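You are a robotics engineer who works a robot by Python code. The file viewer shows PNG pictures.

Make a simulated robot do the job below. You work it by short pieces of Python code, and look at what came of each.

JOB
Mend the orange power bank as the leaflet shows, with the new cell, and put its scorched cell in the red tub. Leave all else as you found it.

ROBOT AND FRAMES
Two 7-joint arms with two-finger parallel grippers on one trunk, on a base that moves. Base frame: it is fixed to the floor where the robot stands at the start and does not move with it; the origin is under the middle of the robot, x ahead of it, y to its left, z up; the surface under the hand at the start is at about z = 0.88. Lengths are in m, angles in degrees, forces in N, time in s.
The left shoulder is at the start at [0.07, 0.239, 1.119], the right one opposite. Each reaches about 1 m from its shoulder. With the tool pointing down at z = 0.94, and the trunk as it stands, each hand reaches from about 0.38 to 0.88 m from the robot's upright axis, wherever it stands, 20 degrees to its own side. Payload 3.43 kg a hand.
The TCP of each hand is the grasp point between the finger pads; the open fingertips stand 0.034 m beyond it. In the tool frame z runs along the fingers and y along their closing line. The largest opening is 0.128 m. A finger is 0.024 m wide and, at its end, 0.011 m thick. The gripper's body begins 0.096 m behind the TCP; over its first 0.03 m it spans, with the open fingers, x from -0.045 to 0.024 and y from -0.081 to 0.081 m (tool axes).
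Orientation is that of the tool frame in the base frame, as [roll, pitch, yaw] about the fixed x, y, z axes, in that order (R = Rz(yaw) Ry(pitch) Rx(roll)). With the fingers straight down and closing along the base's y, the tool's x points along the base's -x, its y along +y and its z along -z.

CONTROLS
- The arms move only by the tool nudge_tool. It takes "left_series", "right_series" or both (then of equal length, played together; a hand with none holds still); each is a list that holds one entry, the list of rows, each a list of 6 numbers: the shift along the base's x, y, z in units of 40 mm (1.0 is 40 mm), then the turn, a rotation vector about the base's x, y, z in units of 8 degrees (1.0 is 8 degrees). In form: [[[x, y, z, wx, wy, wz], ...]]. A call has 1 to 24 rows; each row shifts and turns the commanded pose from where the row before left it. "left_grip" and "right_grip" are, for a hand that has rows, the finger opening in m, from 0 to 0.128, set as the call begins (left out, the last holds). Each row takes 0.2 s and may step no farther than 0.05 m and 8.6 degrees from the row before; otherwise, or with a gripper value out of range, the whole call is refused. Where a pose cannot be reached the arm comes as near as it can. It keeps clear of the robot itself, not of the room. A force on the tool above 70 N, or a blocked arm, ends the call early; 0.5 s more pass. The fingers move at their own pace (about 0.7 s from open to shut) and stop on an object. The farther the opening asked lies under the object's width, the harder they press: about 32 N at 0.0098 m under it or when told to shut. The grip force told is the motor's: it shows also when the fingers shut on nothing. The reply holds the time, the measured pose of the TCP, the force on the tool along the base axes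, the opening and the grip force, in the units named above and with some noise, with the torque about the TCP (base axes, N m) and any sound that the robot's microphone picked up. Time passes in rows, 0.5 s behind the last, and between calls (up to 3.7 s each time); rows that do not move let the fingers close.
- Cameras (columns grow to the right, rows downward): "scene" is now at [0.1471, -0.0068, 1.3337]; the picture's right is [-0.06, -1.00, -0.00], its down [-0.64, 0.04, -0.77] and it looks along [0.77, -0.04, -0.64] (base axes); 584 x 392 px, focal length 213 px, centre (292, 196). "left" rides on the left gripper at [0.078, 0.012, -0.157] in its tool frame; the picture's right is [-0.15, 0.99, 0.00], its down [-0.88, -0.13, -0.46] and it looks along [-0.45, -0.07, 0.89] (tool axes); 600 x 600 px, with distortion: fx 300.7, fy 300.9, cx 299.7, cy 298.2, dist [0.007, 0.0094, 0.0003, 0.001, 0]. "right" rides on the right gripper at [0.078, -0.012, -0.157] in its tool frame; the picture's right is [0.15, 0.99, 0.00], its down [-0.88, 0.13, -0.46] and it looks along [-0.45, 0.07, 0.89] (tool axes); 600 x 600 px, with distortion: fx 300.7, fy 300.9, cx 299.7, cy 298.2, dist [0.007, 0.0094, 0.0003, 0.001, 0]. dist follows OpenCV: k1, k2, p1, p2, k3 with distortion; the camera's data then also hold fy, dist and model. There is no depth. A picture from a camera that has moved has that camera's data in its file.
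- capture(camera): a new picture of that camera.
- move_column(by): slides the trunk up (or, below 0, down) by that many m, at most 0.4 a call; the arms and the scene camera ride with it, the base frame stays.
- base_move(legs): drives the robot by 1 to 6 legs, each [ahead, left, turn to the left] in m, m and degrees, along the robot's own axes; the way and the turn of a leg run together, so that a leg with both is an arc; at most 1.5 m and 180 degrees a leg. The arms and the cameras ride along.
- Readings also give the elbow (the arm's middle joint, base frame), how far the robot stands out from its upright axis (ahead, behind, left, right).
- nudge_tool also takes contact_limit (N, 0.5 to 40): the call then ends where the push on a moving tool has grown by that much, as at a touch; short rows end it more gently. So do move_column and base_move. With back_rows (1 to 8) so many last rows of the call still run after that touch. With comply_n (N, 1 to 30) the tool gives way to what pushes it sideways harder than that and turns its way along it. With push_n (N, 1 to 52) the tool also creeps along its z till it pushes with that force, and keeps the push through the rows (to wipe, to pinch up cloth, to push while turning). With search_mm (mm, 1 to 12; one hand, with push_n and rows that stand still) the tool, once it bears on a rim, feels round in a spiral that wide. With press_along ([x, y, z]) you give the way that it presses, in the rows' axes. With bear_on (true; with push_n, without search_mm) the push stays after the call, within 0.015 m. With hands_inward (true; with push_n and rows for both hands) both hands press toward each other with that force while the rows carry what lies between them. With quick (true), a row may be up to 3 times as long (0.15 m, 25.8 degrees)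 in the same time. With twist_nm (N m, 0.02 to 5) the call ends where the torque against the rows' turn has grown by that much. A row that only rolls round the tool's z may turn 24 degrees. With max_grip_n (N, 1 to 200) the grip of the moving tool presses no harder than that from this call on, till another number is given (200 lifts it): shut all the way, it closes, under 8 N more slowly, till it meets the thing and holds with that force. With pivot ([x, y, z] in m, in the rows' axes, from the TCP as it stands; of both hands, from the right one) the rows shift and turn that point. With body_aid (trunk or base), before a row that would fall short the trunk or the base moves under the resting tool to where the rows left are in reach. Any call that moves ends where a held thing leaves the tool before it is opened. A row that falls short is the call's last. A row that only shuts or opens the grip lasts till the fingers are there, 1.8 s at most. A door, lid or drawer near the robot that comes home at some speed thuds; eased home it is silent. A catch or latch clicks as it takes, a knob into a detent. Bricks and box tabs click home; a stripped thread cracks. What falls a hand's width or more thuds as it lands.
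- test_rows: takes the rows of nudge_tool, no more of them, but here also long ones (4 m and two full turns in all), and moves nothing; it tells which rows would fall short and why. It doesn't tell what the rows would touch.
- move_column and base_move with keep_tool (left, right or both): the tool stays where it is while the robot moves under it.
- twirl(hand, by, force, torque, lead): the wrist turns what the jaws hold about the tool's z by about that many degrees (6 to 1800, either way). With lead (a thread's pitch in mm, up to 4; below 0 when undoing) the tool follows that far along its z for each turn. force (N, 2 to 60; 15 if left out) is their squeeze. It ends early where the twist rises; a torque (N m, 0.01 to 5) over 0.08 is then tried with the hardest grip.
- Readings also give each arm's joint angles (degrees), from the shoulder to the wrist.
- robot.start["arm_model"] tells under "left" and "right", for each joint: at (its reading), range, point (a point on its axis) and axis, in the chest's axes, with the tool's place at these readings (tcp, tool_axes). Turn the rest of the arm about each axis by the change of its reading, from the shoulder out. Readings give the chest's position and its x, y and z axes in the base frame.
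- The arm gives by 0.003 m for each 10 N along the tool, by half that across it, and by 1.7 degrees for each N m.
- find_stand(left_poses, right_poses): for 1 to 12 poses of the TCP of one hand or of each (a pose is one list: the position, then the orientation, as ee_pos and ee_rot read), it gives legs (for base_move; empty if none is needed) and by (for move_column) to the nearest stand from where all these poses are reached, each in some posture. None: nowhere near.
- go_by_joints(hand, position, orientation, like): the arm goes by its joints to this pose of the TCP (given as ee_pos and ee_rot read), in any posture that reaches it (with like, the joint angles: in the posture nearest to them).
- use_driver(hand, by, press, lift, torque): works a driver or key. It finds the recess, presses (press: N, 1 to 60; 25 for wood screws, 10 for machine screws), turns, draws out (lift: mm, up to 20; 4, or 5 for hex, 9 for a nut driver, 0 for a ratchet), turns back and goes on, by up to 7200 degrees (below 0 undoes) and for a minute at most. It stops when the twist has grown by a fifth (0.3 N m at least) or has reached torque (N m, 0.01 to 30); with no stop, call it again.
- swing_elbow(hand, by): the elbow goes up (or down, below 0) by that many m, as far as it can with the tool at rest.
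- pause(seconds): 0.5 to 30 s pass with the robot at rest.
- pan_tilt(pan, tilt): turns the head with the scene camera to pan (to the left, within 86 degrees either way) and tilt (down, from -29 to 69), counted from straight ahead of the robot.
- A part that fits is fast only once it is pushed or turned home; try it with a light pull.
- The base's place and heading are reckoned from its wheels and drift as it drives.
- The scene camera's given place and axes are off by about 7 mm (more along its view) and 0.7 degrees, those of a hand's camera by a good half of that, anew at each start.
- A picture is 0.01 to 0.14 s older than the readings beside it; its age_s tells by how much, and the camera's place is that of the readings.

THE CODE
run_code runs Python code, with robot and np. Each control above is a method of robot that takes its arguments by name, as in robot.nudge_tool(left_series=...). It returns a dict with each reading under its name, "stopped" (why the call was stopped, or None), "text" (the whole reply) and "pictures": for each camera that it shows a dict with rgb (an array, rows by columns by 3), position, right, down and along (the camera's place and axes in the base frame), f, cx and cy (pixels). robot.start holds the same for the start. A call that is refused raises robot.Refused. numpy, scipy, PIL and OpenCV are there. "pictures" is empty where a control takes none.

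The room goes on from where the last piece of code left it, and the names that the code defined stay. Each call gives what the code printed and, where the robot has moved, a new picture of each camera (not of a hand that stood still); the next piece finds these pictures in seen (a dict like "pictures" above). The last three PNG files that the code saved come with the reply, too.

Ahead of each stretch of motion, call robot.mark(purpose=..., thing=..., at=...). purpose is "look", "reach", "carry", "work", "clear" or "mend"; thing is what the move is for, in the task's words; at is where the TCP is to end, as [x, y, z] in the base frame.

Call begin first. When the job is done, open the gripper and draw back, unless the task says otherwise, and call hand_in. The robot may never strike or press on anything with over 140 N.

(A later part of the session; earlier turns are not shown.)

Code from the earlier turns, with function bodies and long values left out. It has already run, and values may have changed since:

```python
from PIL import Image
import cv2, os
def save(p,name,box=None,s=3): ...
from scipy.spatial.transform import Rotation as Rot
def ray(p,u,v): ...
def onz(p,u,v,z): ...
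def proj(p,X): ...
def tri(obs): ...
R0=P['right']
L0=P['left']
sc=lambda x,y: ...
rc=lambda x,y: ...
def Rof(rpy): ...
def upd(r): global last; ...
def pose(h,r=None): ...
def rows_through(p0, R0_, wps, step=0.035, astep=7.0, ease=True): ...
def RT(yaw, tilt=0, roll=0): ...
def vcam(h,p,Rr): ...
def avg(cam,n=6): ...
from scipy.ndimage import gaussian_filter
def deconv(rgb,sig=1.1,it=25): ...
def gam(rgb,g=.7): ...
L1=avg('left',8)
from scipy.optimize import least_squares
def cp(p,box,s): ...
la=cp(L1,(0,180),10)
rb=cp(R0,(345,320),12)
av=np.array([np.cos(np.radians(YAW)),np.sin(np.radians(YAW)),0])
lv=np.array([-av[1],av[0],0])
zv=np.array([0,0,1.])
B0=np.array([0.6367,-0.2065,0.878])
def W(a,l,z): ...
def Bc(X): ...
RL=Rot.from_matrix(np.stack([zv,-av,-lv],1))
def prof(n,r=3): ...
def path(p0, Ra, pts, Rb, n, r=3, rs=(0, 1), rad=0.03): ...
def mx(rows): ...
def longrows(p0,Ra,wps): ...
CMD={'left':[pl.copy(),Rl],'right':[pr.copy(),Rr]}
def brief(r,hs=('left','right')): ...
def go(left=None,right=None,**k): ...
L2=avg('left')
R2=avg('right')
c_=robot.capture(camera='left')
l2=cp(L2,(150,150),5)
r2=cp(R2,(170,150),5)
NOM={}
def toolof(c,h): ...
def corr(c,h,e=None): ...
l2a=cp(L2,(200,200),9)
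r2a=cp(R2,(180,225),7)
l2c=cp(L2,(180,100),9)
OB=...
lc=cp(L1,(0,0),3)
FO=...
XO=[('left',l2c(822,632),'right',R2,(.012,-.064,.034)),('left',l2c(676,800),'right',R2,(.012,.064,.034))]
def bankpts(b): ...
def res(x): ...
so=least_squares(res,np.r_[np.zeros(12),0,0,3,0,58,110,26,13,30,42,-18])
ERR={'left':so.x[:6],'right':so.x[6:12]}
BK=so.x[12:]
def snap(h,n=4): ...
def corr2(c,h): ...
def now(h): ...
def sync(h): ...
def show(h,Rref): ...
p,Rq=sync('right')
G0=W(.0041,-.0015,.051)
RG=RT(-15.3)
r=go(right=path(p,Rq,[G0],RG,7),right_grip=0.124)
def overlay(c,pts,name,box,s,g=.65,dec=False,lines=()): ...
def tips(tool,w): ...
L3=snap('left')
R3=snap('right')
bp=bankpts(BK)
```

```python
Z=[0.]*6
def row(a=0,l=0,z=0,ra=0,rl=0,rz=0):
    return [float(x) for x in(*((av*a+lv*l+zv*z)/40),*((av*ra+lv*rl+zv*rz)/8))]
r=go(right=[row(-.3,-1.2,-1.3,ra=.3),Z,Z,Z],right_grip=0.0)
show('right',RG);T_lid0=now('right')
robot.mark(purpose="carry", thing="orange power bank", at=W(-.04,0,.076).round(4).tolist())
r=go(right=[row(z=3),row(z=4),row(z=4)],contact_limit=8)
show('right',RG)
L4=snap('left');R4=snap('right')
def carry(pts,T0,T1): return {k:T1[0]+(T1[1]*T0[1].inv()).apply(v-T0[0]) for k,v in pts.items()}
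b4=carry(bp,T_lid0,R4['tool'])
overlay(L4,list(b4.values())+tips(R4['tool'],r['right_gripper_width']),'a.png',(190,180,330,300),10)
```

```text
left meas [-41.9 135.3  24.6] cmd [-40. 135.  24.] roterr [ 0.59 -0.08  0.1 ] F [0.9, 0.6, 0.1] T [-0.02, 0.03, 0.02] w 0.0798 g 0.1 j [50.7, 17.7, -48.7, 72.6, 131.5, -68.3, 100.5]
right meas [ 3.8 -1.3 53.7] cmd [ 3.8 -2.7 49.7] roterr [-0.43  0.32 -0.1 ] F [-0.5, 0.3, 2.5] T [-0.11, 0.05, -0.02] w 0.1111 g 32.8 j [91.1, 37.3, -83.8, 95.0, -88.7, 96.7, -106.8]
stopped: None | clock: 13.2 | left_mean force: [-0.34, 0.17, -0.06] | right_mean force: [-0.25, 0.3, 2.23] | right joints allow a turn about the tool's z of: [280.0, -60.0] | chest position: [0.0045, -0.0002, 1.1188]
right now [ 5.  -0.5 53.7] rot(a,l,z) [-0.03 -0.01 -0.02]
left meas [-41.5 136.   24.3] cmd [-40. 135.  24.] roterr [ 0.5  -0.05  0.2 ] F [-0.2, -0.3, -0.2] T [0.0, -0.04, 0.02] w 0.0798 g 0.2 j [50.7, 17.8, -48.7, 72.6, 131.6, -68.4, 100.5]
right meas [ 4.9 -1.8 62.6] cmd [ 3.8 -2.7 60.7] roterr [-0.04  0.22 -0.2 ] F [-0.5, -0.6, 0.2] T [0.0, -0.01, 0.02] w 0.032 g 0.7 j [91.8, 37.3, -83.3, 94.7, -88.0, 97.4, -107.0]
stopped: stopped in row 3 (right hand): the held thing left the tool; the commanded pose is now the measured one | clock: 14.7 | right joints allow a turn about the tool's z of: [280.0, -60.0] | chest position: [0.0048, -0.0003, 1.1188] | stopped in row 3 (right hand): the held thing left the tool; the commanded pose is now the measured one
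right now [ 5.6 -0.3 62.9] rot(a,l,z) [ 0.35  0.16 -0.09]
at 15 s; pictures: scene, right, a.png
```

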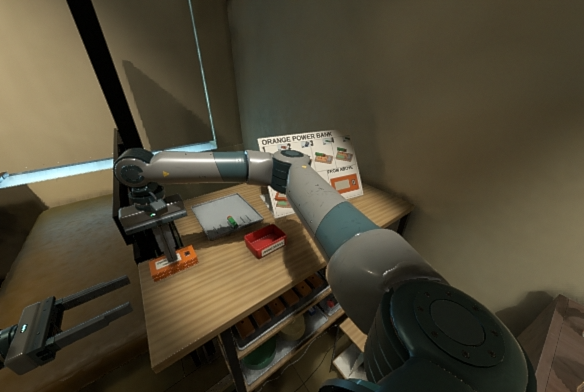

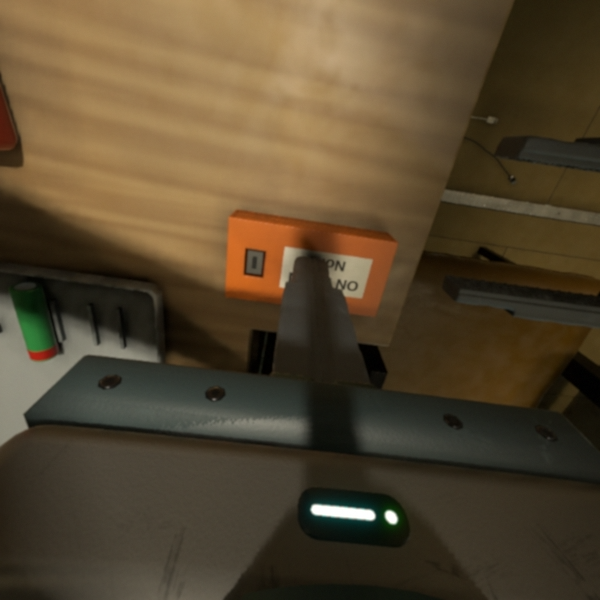

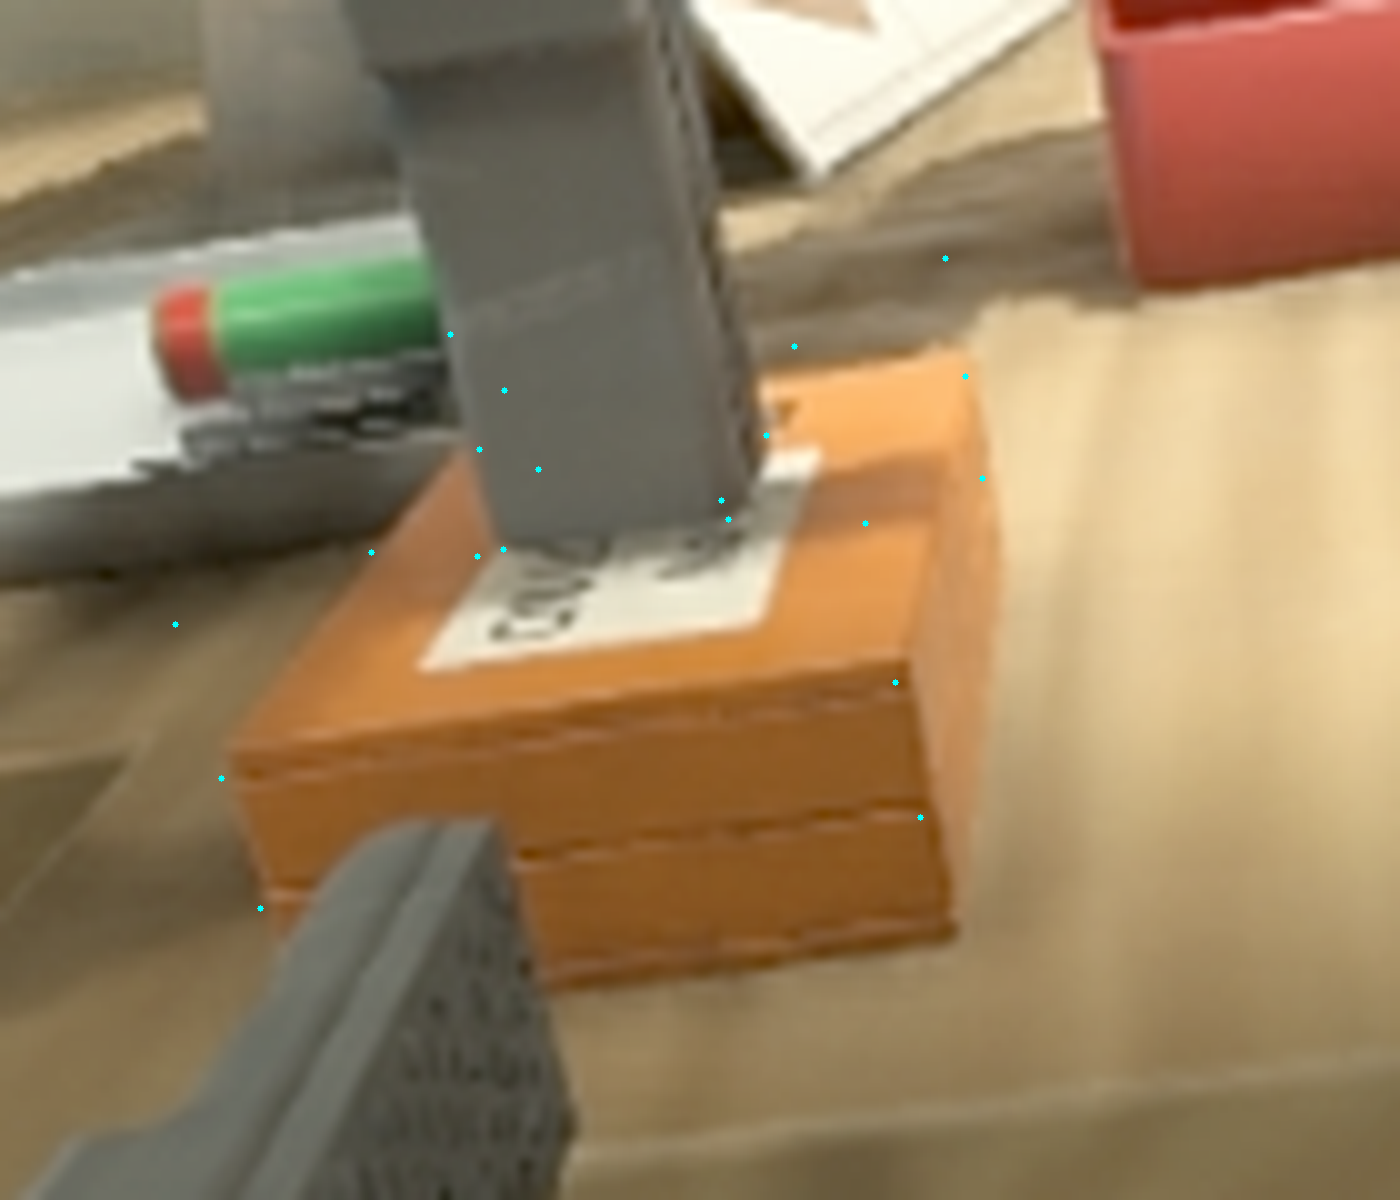

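```python
L4=snap('left',8);R4=snap('right',8)
show('right',RG);show('left',RL)
overlay(L4,list(bp.values())+tips(R4['tool'],0),'a.png',(190,180,330,300),10)
overlay(R4,list(bp.values())+tips(R4['tool'],0),'b.png',(200,190,430,340),7,dec=True)
overlay(R3,tips(L3['tool'],.08),'c.png',(430,120,600,350),6,g=.45,dec=True)
print(r['text'])
```

```text
right now [ 5.7 -0.1 62.7] rot(a,l,z) [ 0.35  0.18 -0.08]
left now [-41.9 136.8  22.4] rot(a,l,z) [0.39 0.15 0.14]
clock: 14.7
left_ee_pos: [0.6318, -0.0644, 0.9023]
left_ee_rot: [171.4, -89.5, -96.2]
left_ft_force: [-0.2, -0.3, -0.2]
left_torque: [0.0, -0.04, 0.02]
left_gripper_width: 0.0798
left_gripper_force: 0.2
left_joint angles: [50.7, 17.8, -48.7, 72.6, 131.6, -68.4, 100.5]
left_elbow: [0.4056, 0.3456, 0.8725]
right_ee_pos: [0.641, -0.2095, 0.9406]
right_ee_rot: [179.8, -0.2, 164.5]
right_ft_force: [-0.5, -0.6, 0.2]
right_torque: [0.0, -0.01, 0.02]
right_gripper_width: 0.032
right_gripper_force: 0.7
right_joint angles: [91.8, 37.3, -83.3, 94.7, -88.0, 97.4, -107.0]
right_elbow: [0.4301, -0.4724, 1.1333]
right joints allow a turn about the tool's z of: [280.0, -60.0]
trunk travel left (down, up): [-0.6, 0.34]
robot x, y, heading: [0.0038, -0.0031, 0.3]
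stands out: [0.746, 0.299, 0.435, 0.551]
chest position: [0.0048, -0.0003, 1.1188]
chest axes: [[1.0, 0.0, -0.0047], [0.0, 1.0, 0.0006], [0.0047, -0.0006, 1.0]]
head pan, tilt: [-52.0, 30.0]
stopped in row 3 (right hand): the held thing left the tool; the commanded pose is now the measured one
at 15 s; pictures: a.png, b.png, c.png
```

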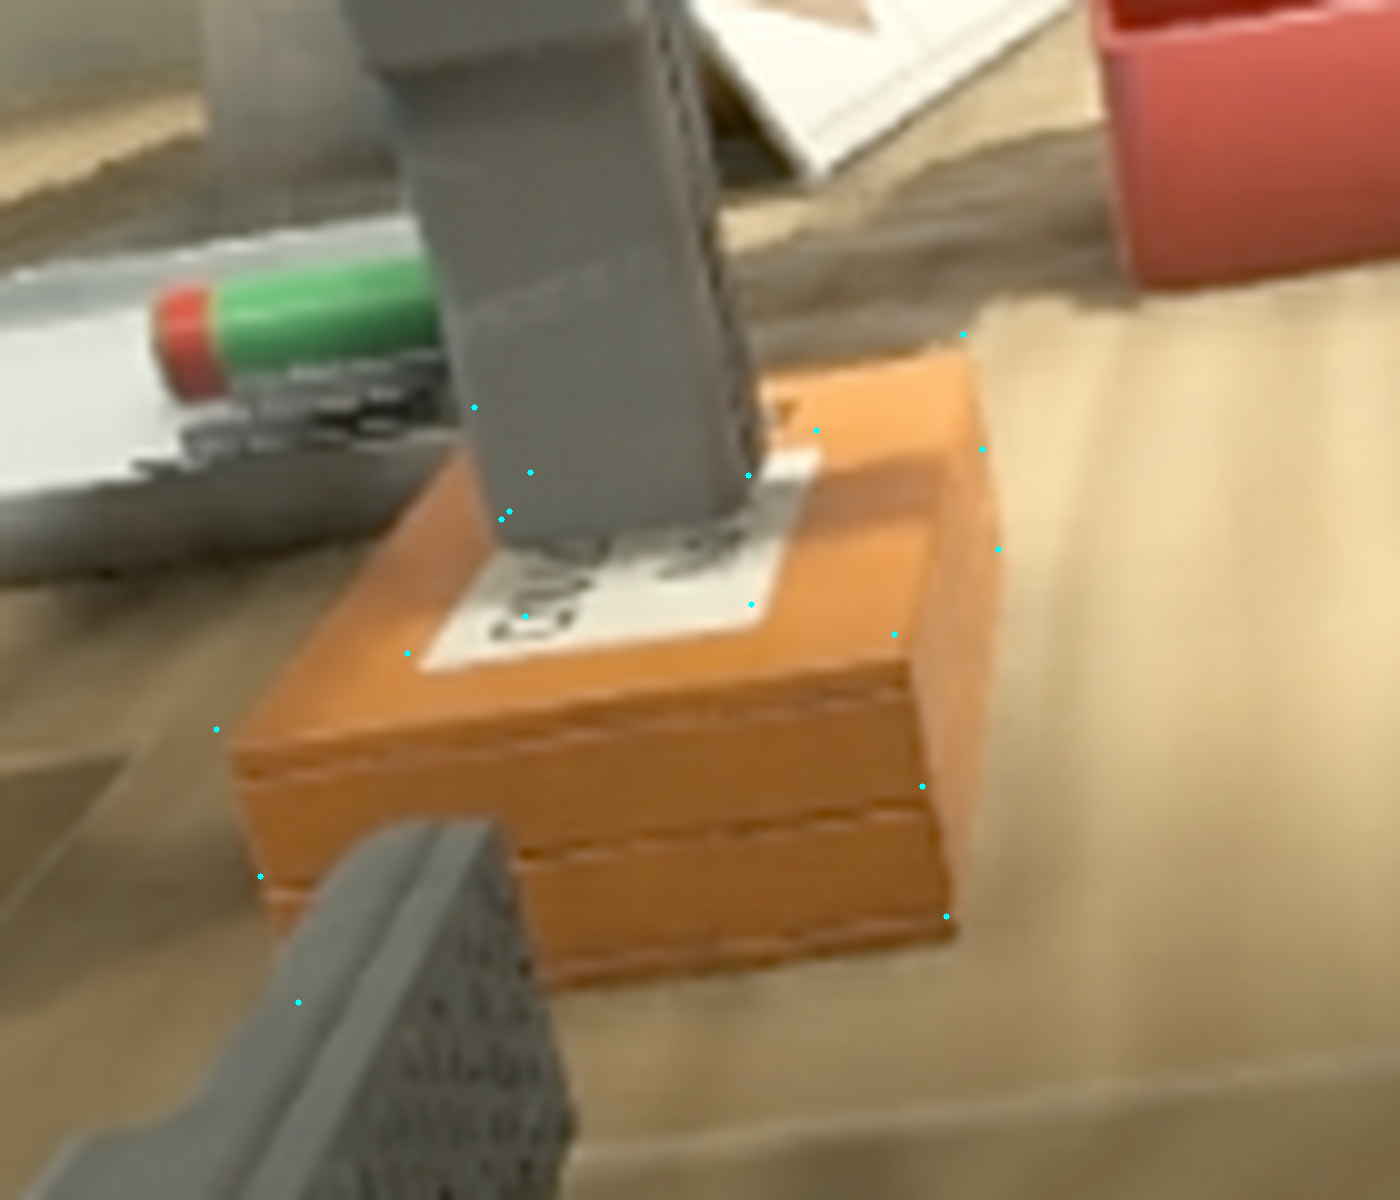

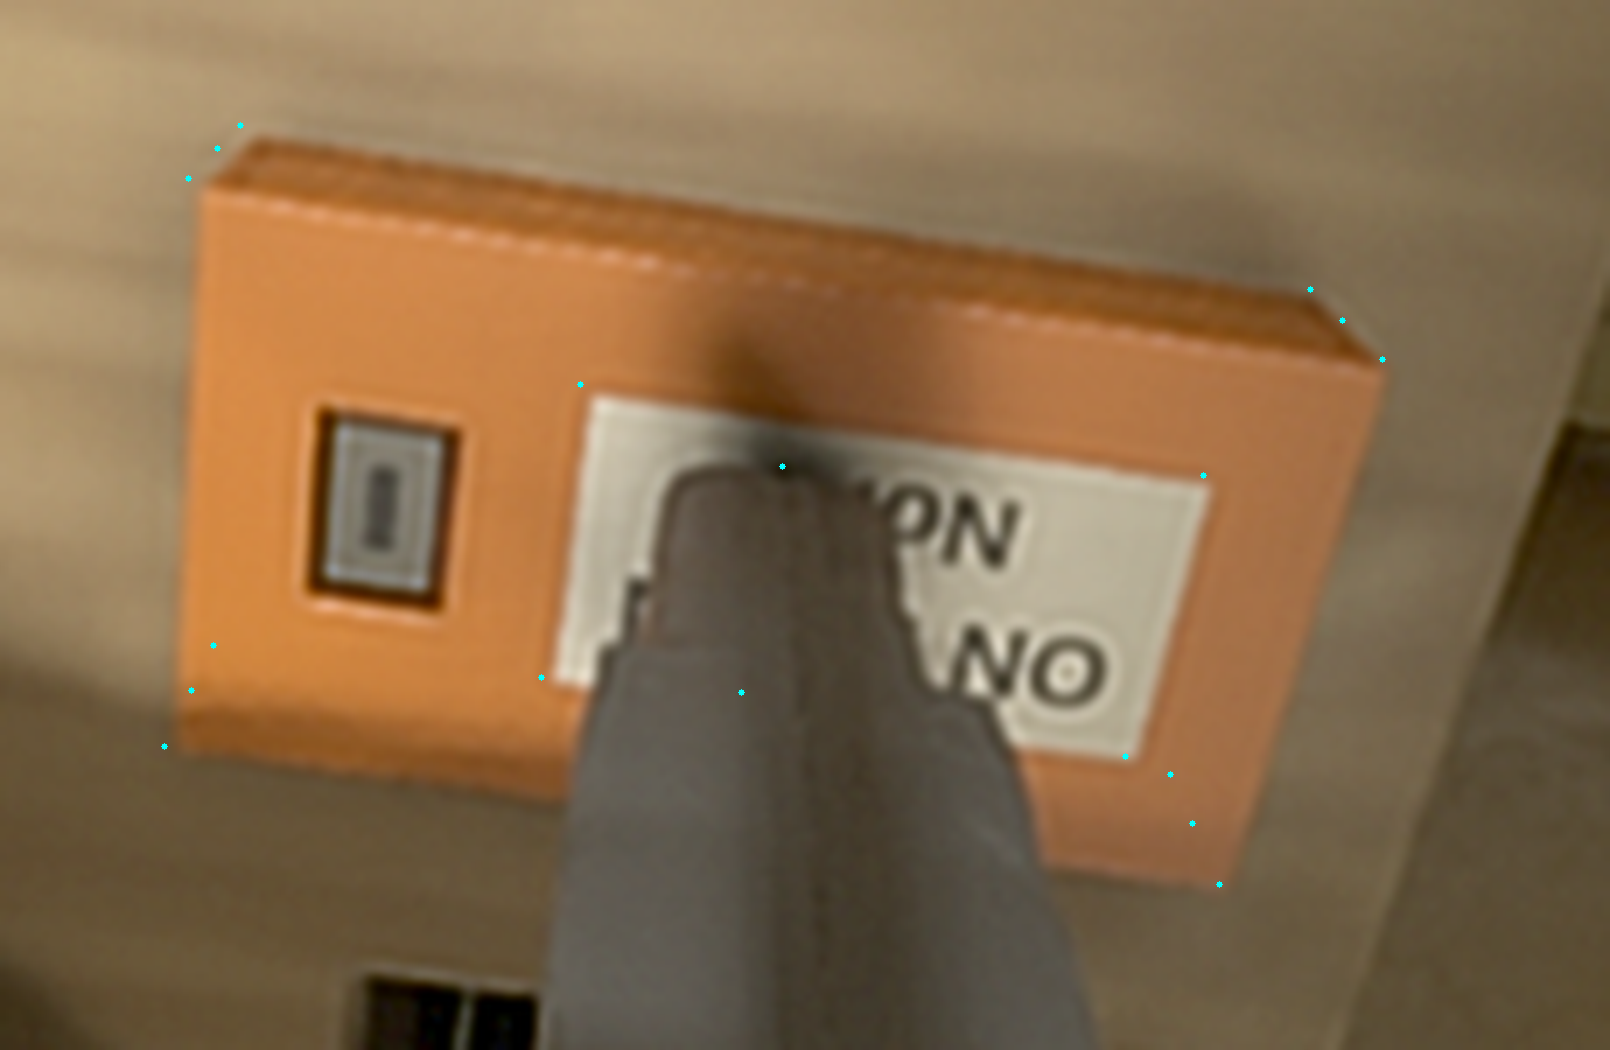

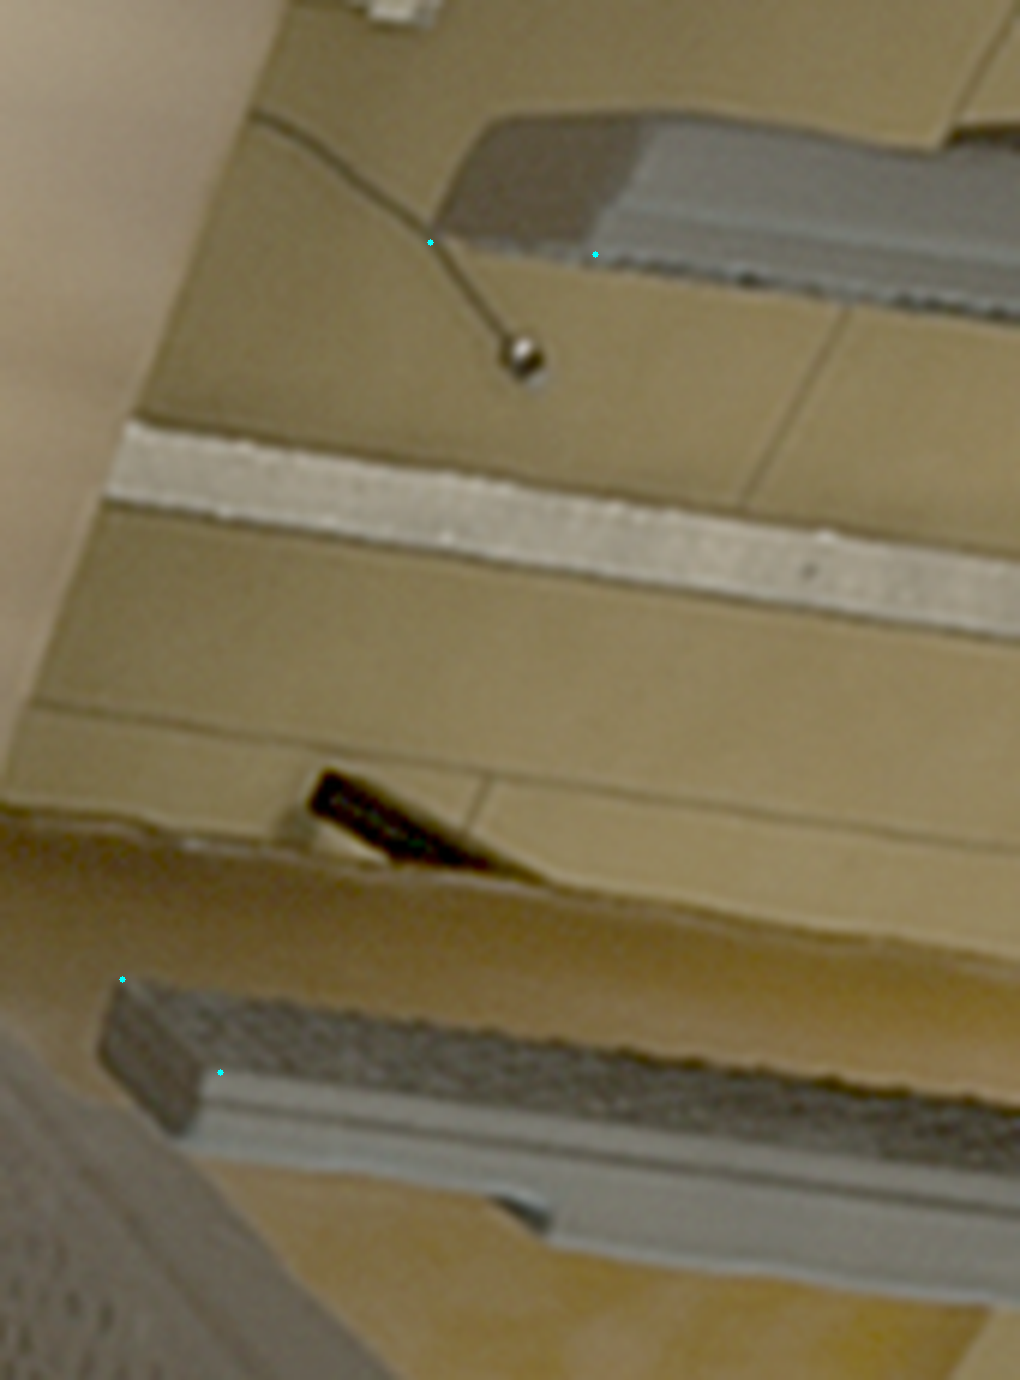

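```python
def shift(A_,B_,box):
    f=lambda im:(lambda g:(g-gaussian_filter(g,3)).astype(np.float32))(np.log(im.astype(float).mean(2)+8))
    a=f(A_)[box[1]:box[3],box[0]:box[2]];b=f(B_)
    M=np.array([[1,0,box[0]],[0,1,box[1]]],np.float32)
    try:
        cc,M=cv2.findTransformECC(a,b,M,cv2.MOTION_TRANSLATION,(3,100,1e-5),None,1)
        return np.round([M[0,2]-box[0],M[1,2]-box[1],cc],2)
    except Exception as ex: return None
for n,b in dict(bankNL=(265,238,295,280),bankFL=(208,245,224,266),label=(232,236,272,252),tableCorner=(152,298,180,330),tableFront=(550,245,585,295),tub=(295,165,358,212),cell=(200,203,222,225),edge=(260,280,350,325)).items():
    print(n,shift(L2['rgb'],L3['rgb'],b),shift(L2['rgb'],L4['rgb'],b))
def ortho(c,z,ar=(-80,80),lr=(-110,110),s=5):
    aa,ll=np.meshgrid(np.arange(ar[1],ar[0],-1/s),np.arange(lr[1],lr[0],-1/s),indexing='ij')
    X=B0+(aa[...,None]*av+ll[...,None]*lv+z*zv)/1000
    Y=X.reshape(-1,3)-c['position'];x=Y@c['right']/(Y@c['along']);y=Y@c['down']/(Y@c['along'])
    k1,k2,p1,p2,_=c['dist'];r2_=x*x+y*y;f=1+k1*r2_+k2*r2_**2
    u=(x*f+2*p1*x*y+p2*(r2_+2*x*x))*c['f']+c['cx'];v=(y*f+p1*(r2_+2*y*y)+2*p2*x*y)*c['fy']+c['cy']
    return cv2.remap(c['rgb'],u.reshape(aa.shape).astype(np.float32),v.reshape(aa.shape).astype(np.float32),cv2.INTER_CUBIC)
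o3,o4=ortho(R3,2),ortho(R4,2);t3,t4=ortho(R3,27.3),ortho(R4,27.3)
for n,b in dict(grain=(200,600,900,780),edge=(100,500,200,700),notch=(700,0,850,80)).items():print(n,shift(o3,o4,b))
for n,b in dict(port=(660,310,790,450),lab=(320,290,420,470)).items():print(n,shift(t3,t4,b))
save(gam(np.vstack([o3,o4])),'a.png',None,1)
```

```text
bankNL [-0.4  -0.29  0.89] [-1.09 -0.68  0.89]
bankFL [-0.33 -0.16  0.89] [-0.5  -0.62  0.89]
label None [-0.88 -0.77  0.85]
tableCorner [-0.04 -0.13  0.99] [ 0.23 -0.74  0.98]
tableFront [-0.06 -0.08  0.98] [-0.62 -0.68  0.93]
tub [-0.08 -0.04  0.99] [-0.23 -0.34  0.98]
cell [-0.17  0.07  0.65] [ 0.09 -0.38  0.9 ]
edge [-0.13 -0.11  0.97] [-0.01 -0.78  0.91]
grain [-3.76  2.59  0.15]
edge None
notch [-5.51  2.13  0.77]
port None
lab None
at 15 s; pictures: a.png
```

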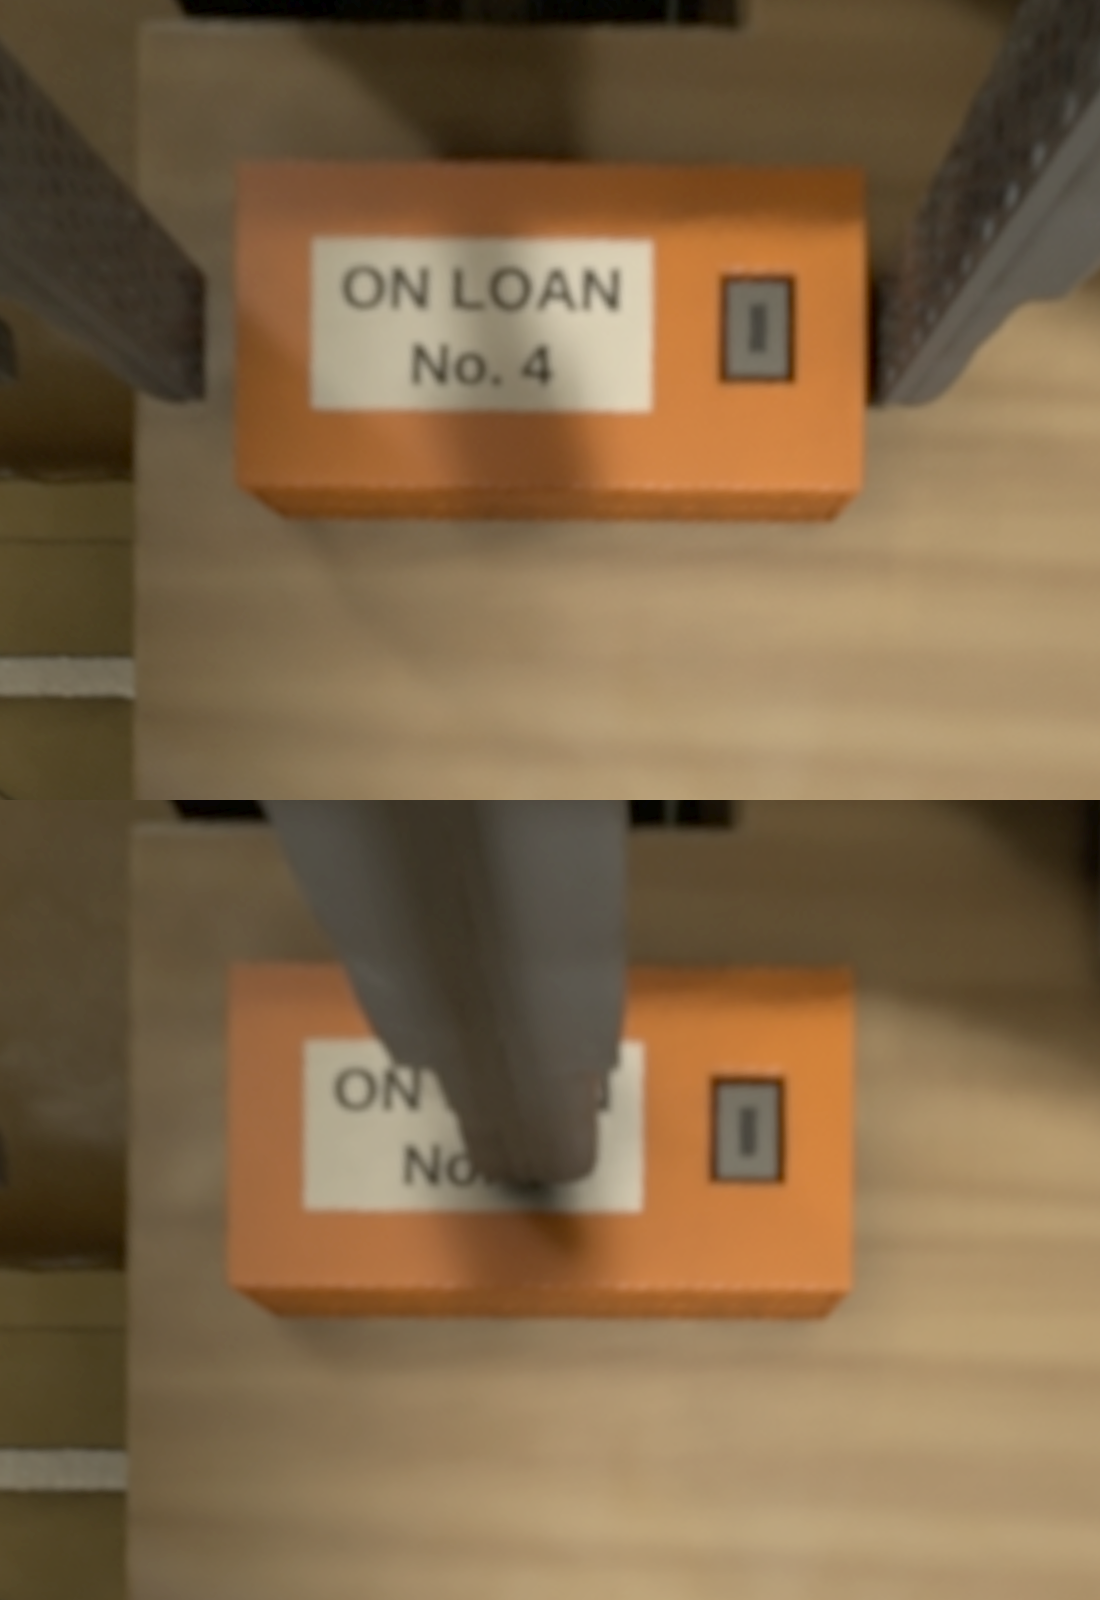

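```python
RG2=RT(-105.3)
p,Rq=sync('right');print(Bc(p))
G1=W(.0043,-.001,.0505)
robot.mark(purpose="mend", thing="orange power bank's lid", at=G1.round(4).tolist())
rows=path(p,Rq,[W(.0043,-.001,.072)],RG2,13,r=2)
a_=np.array(rows);dz=a_[:,2].sum();a_[:,2]=0;a_[:3,2]=dz*np.array([.45,.35,.2])
rows=a_.tolist()+path(W(.0043,-.001,.072),RG2,[G1],None,4,r=1)
print(mx(rows))
r=go(right=rows,right_grip=0.078)
show('right',RG2)
L5=snap('left');R5=snap('right')
overlay(L5,list(bp.values())+tips(R5['tool'],r['right_gripper_width']),'a.png',(180,180,330,300),10)
overlay(R5,list(bp.values())+tips(R5['tool'],r['right_gripper_width']),'b.png',(200,140,430,390),5,dec=True)
```

```text
[ 5.7 -0.1 62.7]
(np.float64(0.0072), np.float64(8.17))
left meas [-41.5 136.   24.3] cmd [-40. 135.  24.] roterr [ 0.6  -0.07  0.1 ] F [0.1, 0.2, 0.3] T [0.0, -0.03, 0.02] w 0.0798 g 0.2 j [50.7, 17.8, -48.7, 72.6, 131.6, -68.4, 100.5]
right meas [ 4.5 -0.6 48.9] cmd [ 4.3 -1.  50.5] roterr [-0.07  0.12  0.2 ] F [0.0, -0.8, -0.7] T [0.0, -0.02, 0.04] w 0.078 g 0.1 j [91.8, 37.4, -85.3, 95.1, -88.2, 95.7, -17.0]
stopped: None | clock: 18.7 | right joints allow a turn about the tool's z of: [190.0, -150.0] | chest position: [0.0049, -0.0003, 1.1189]
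right now [ 4.6 -2.6 49.5] rot(a,l,z) [-0.09  0.18  0.15]
at 19 s; pictures: scene, right, a.png, b.png
```

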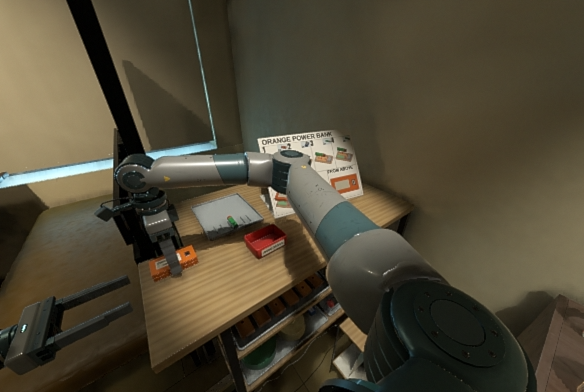

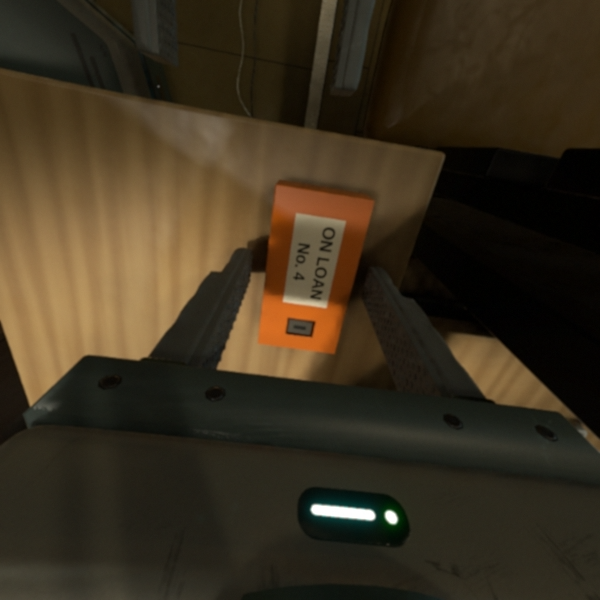

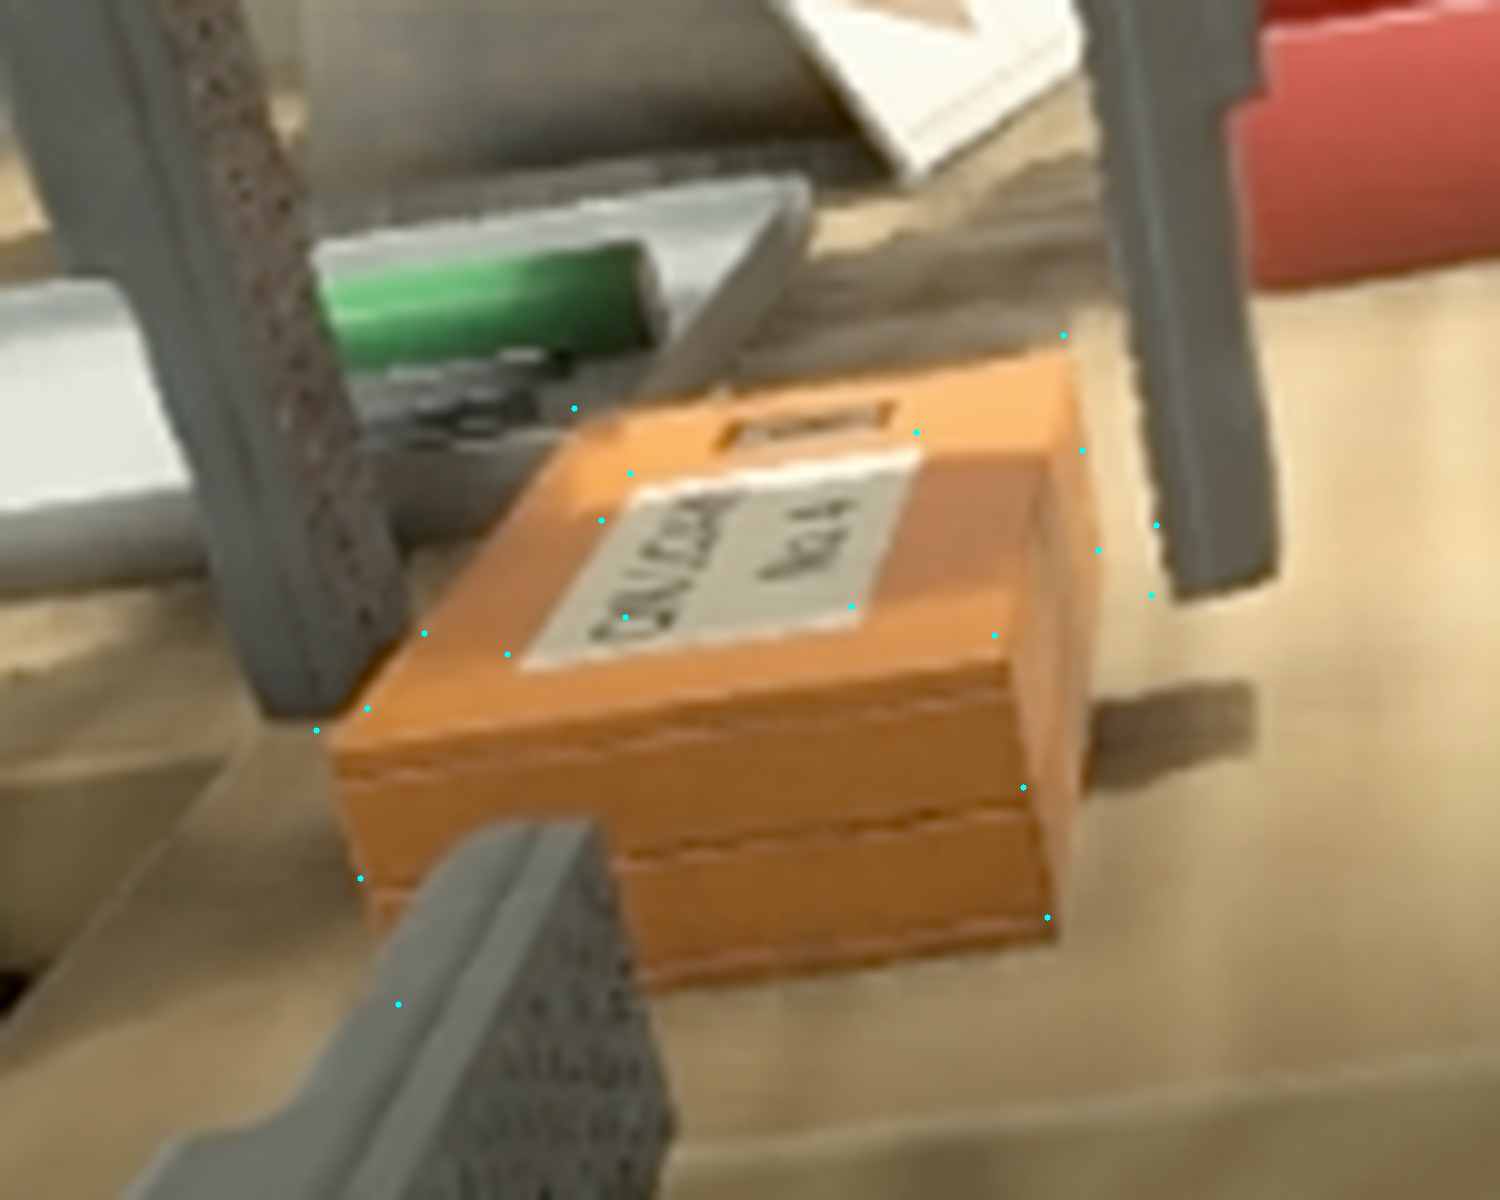

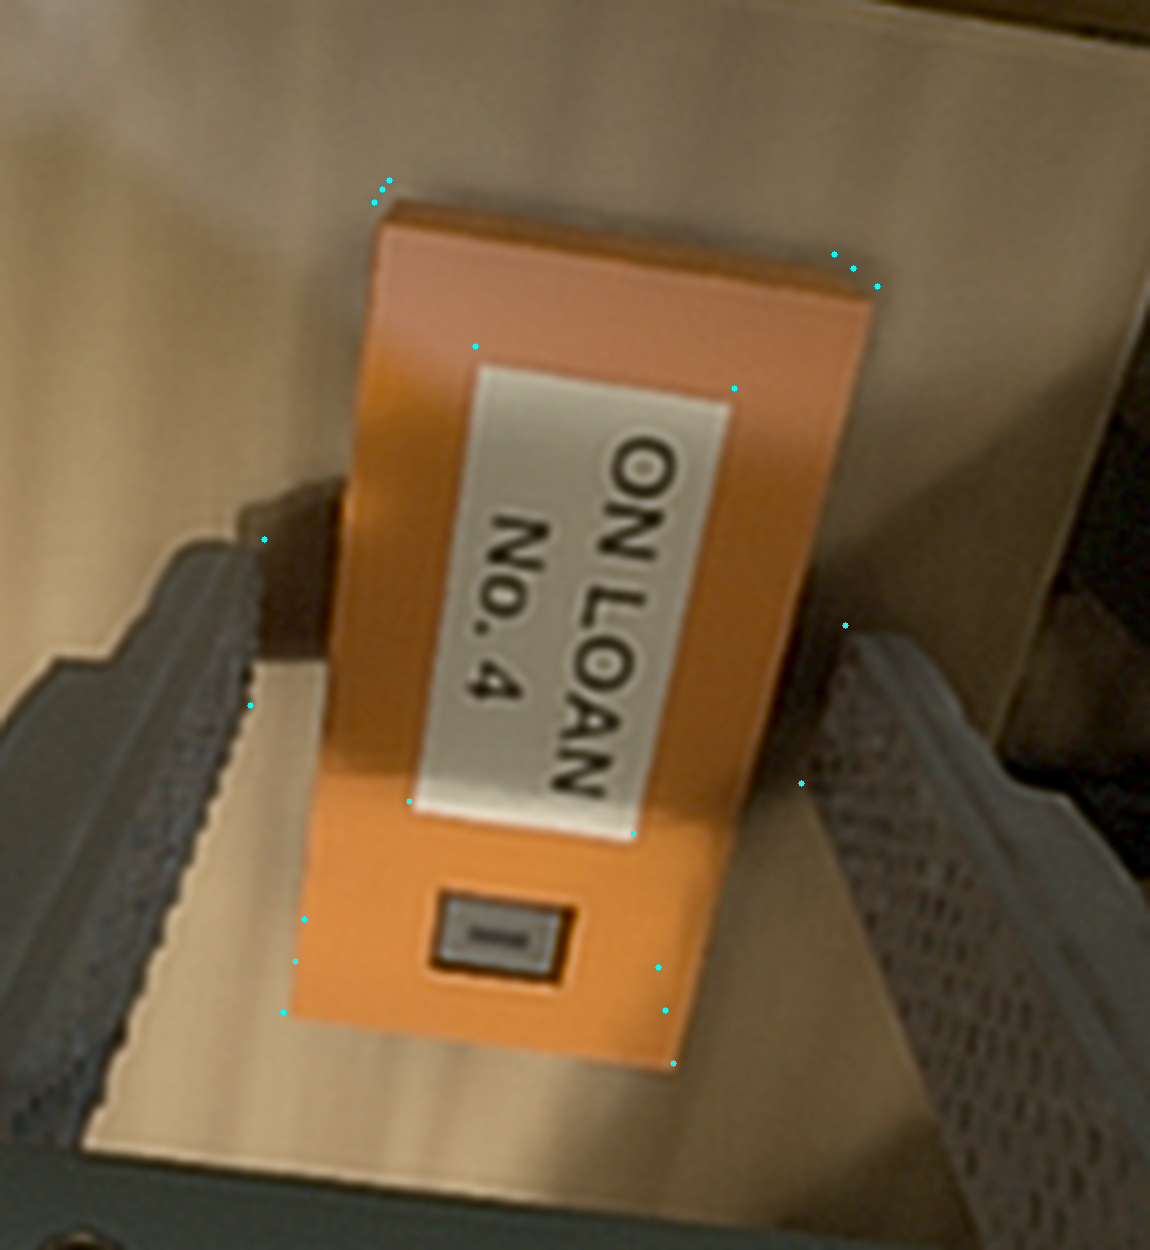

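```python
def moved(c,x):
    d=dict(c);Rq=Rot.from_rotvec(x[3:],degrees=True);d['position']=c['position']+x[:3]/1000
    for k in('right','down','along'):d[k]=Rq.apply(c[k])
    d['tool']=(d['position']+Rq.apply(c['tool'][0]-c['position']),Rq*c['tool'][1]);return d
def pnp(c,obs,pts,sp=2.,sr=.2):
    f=lambda x:np.r_[np.concatenate([(proj(moved(c,x),pts[k])[0]-o_[1:])/.4 for k,o_ in obs.items()]),x[:3]/sp,x[3:]/sr]
    s_=least_squares(f,np.zeros(6));print('pnp',np.round([s_.x[:3]@av,s_.x[:3]@lv,s_.x[2]],1),s_.x[3:].round(2),'rms px',round(float(np.sqrt(np.mean(s_.fun[:-6]**2))*.4),2));return moved(c,s_.x)
l5=cp(L5,(180,180),10);r5=cp(R5,(200,140),5)
L5c=pnp(L5,dict(NL=l5(1008,657),FL=l5(325,750),NR=l5(1071,352),FR=l5(578,422),bNL=l5(1058,940),lNL=l5(860,622),lFL=l5(516,672),lNR=l5(922,450),lFR=l5(636,492),sNL=l5(1035,808)),bp)
R5c=pnp(R5,dict(NL=r5(380,224),FL=r5(874,304),NR=r5(287,1018),FR=r5(675,1071),bNL=r5(396,200),lNL=r5(480,364),lFL=r5(732,405),lNR=r5(412,809),lFR=r5(634,842)),bp)
print('tool by right cam',Bc(R5c['tool'][0]))
l5=cp(L5c,(180,180),10);r5=cp(R5c,(200,140),5)
print(Bc(tri([l5(1172,603),r5(262,545)])[0]),Bc(tri([l5(338,716),r5(848,632)])[0]))
def onl_(p,u,v,l):
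    o_,d=ray(p,u,v);return Bc(o_+d*((W(0,l/1000,0)-o_)@lv)/(d@lv))
print(onl_(*l5(1172,603),11.5),onl_(*l5(338,716),11.5))
```

```text
pnp [ 1.2 -1.4  1. ] [-0.08  0.07 -0.08] rms px 0.16
pnp [-0.5  1.9  2.1] [0.17 0.07 0.03] rms px 0.22
tool by right cam [ 3.9 -0.3 51.4]
[-35.7  10.7  16.7] [44.7 11.  17.2]
[-35.9  11.5  17. ] [45.9 11.5 17.5]
at 19 s; pictures: none, as the robot has not moved
```

```python
r=go(right=[row(z=-1.2),Z,Z,Z,Z,Z],right_grip=0.047)
show('right',RG2)
L6=snap('left');R6=snap('right')
overlay(L6,[],'a.png',(180,180,330,300),10)
overlay(R6,[],'b.png',(200,140,430,390),5,dec=True)
```

```text
left meas [-41.7 136.2  24.4] cmd [-40. 135.  24.] roterr [ 0.4  -0.05  0.1 ] F [0.7, 0.0, 0.2] T [0.01, 0.01, -0.01] w 0.0798 g 0.1 j [50.7, 17.8, -48.7, 72.6, 131.6, -68.4, 100.4]
right meas [ 4.8 -0.7 49.6] cmd [ 4.3 -1.  49.3] roterr [-0.04  0.22  0.2 ] F [-0.9, 1.2, 2.5] T [0.02, 0.02, 0.04] w 0.0573 g 31.6 j [91.8, 37.5, -85.3, 95.0, -88.2, 95.7, -17.2]
stopped: None | clock: 20.0 | left_mean force: [0.02, 0.13, -0.28] | right_mean force: [-0.47, 1.07, 2.0] | right joints allow a turn about the tool's z of: [190.0, -150.0] | chest position: [0.0045, -0.0001, 1.1189]
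right now [ 4.3 -1.7 50.2] rot(a,l,z) [-0.1   0.26  0.24]
at 20 s; pictures: scene, right, a.png, b.png
```

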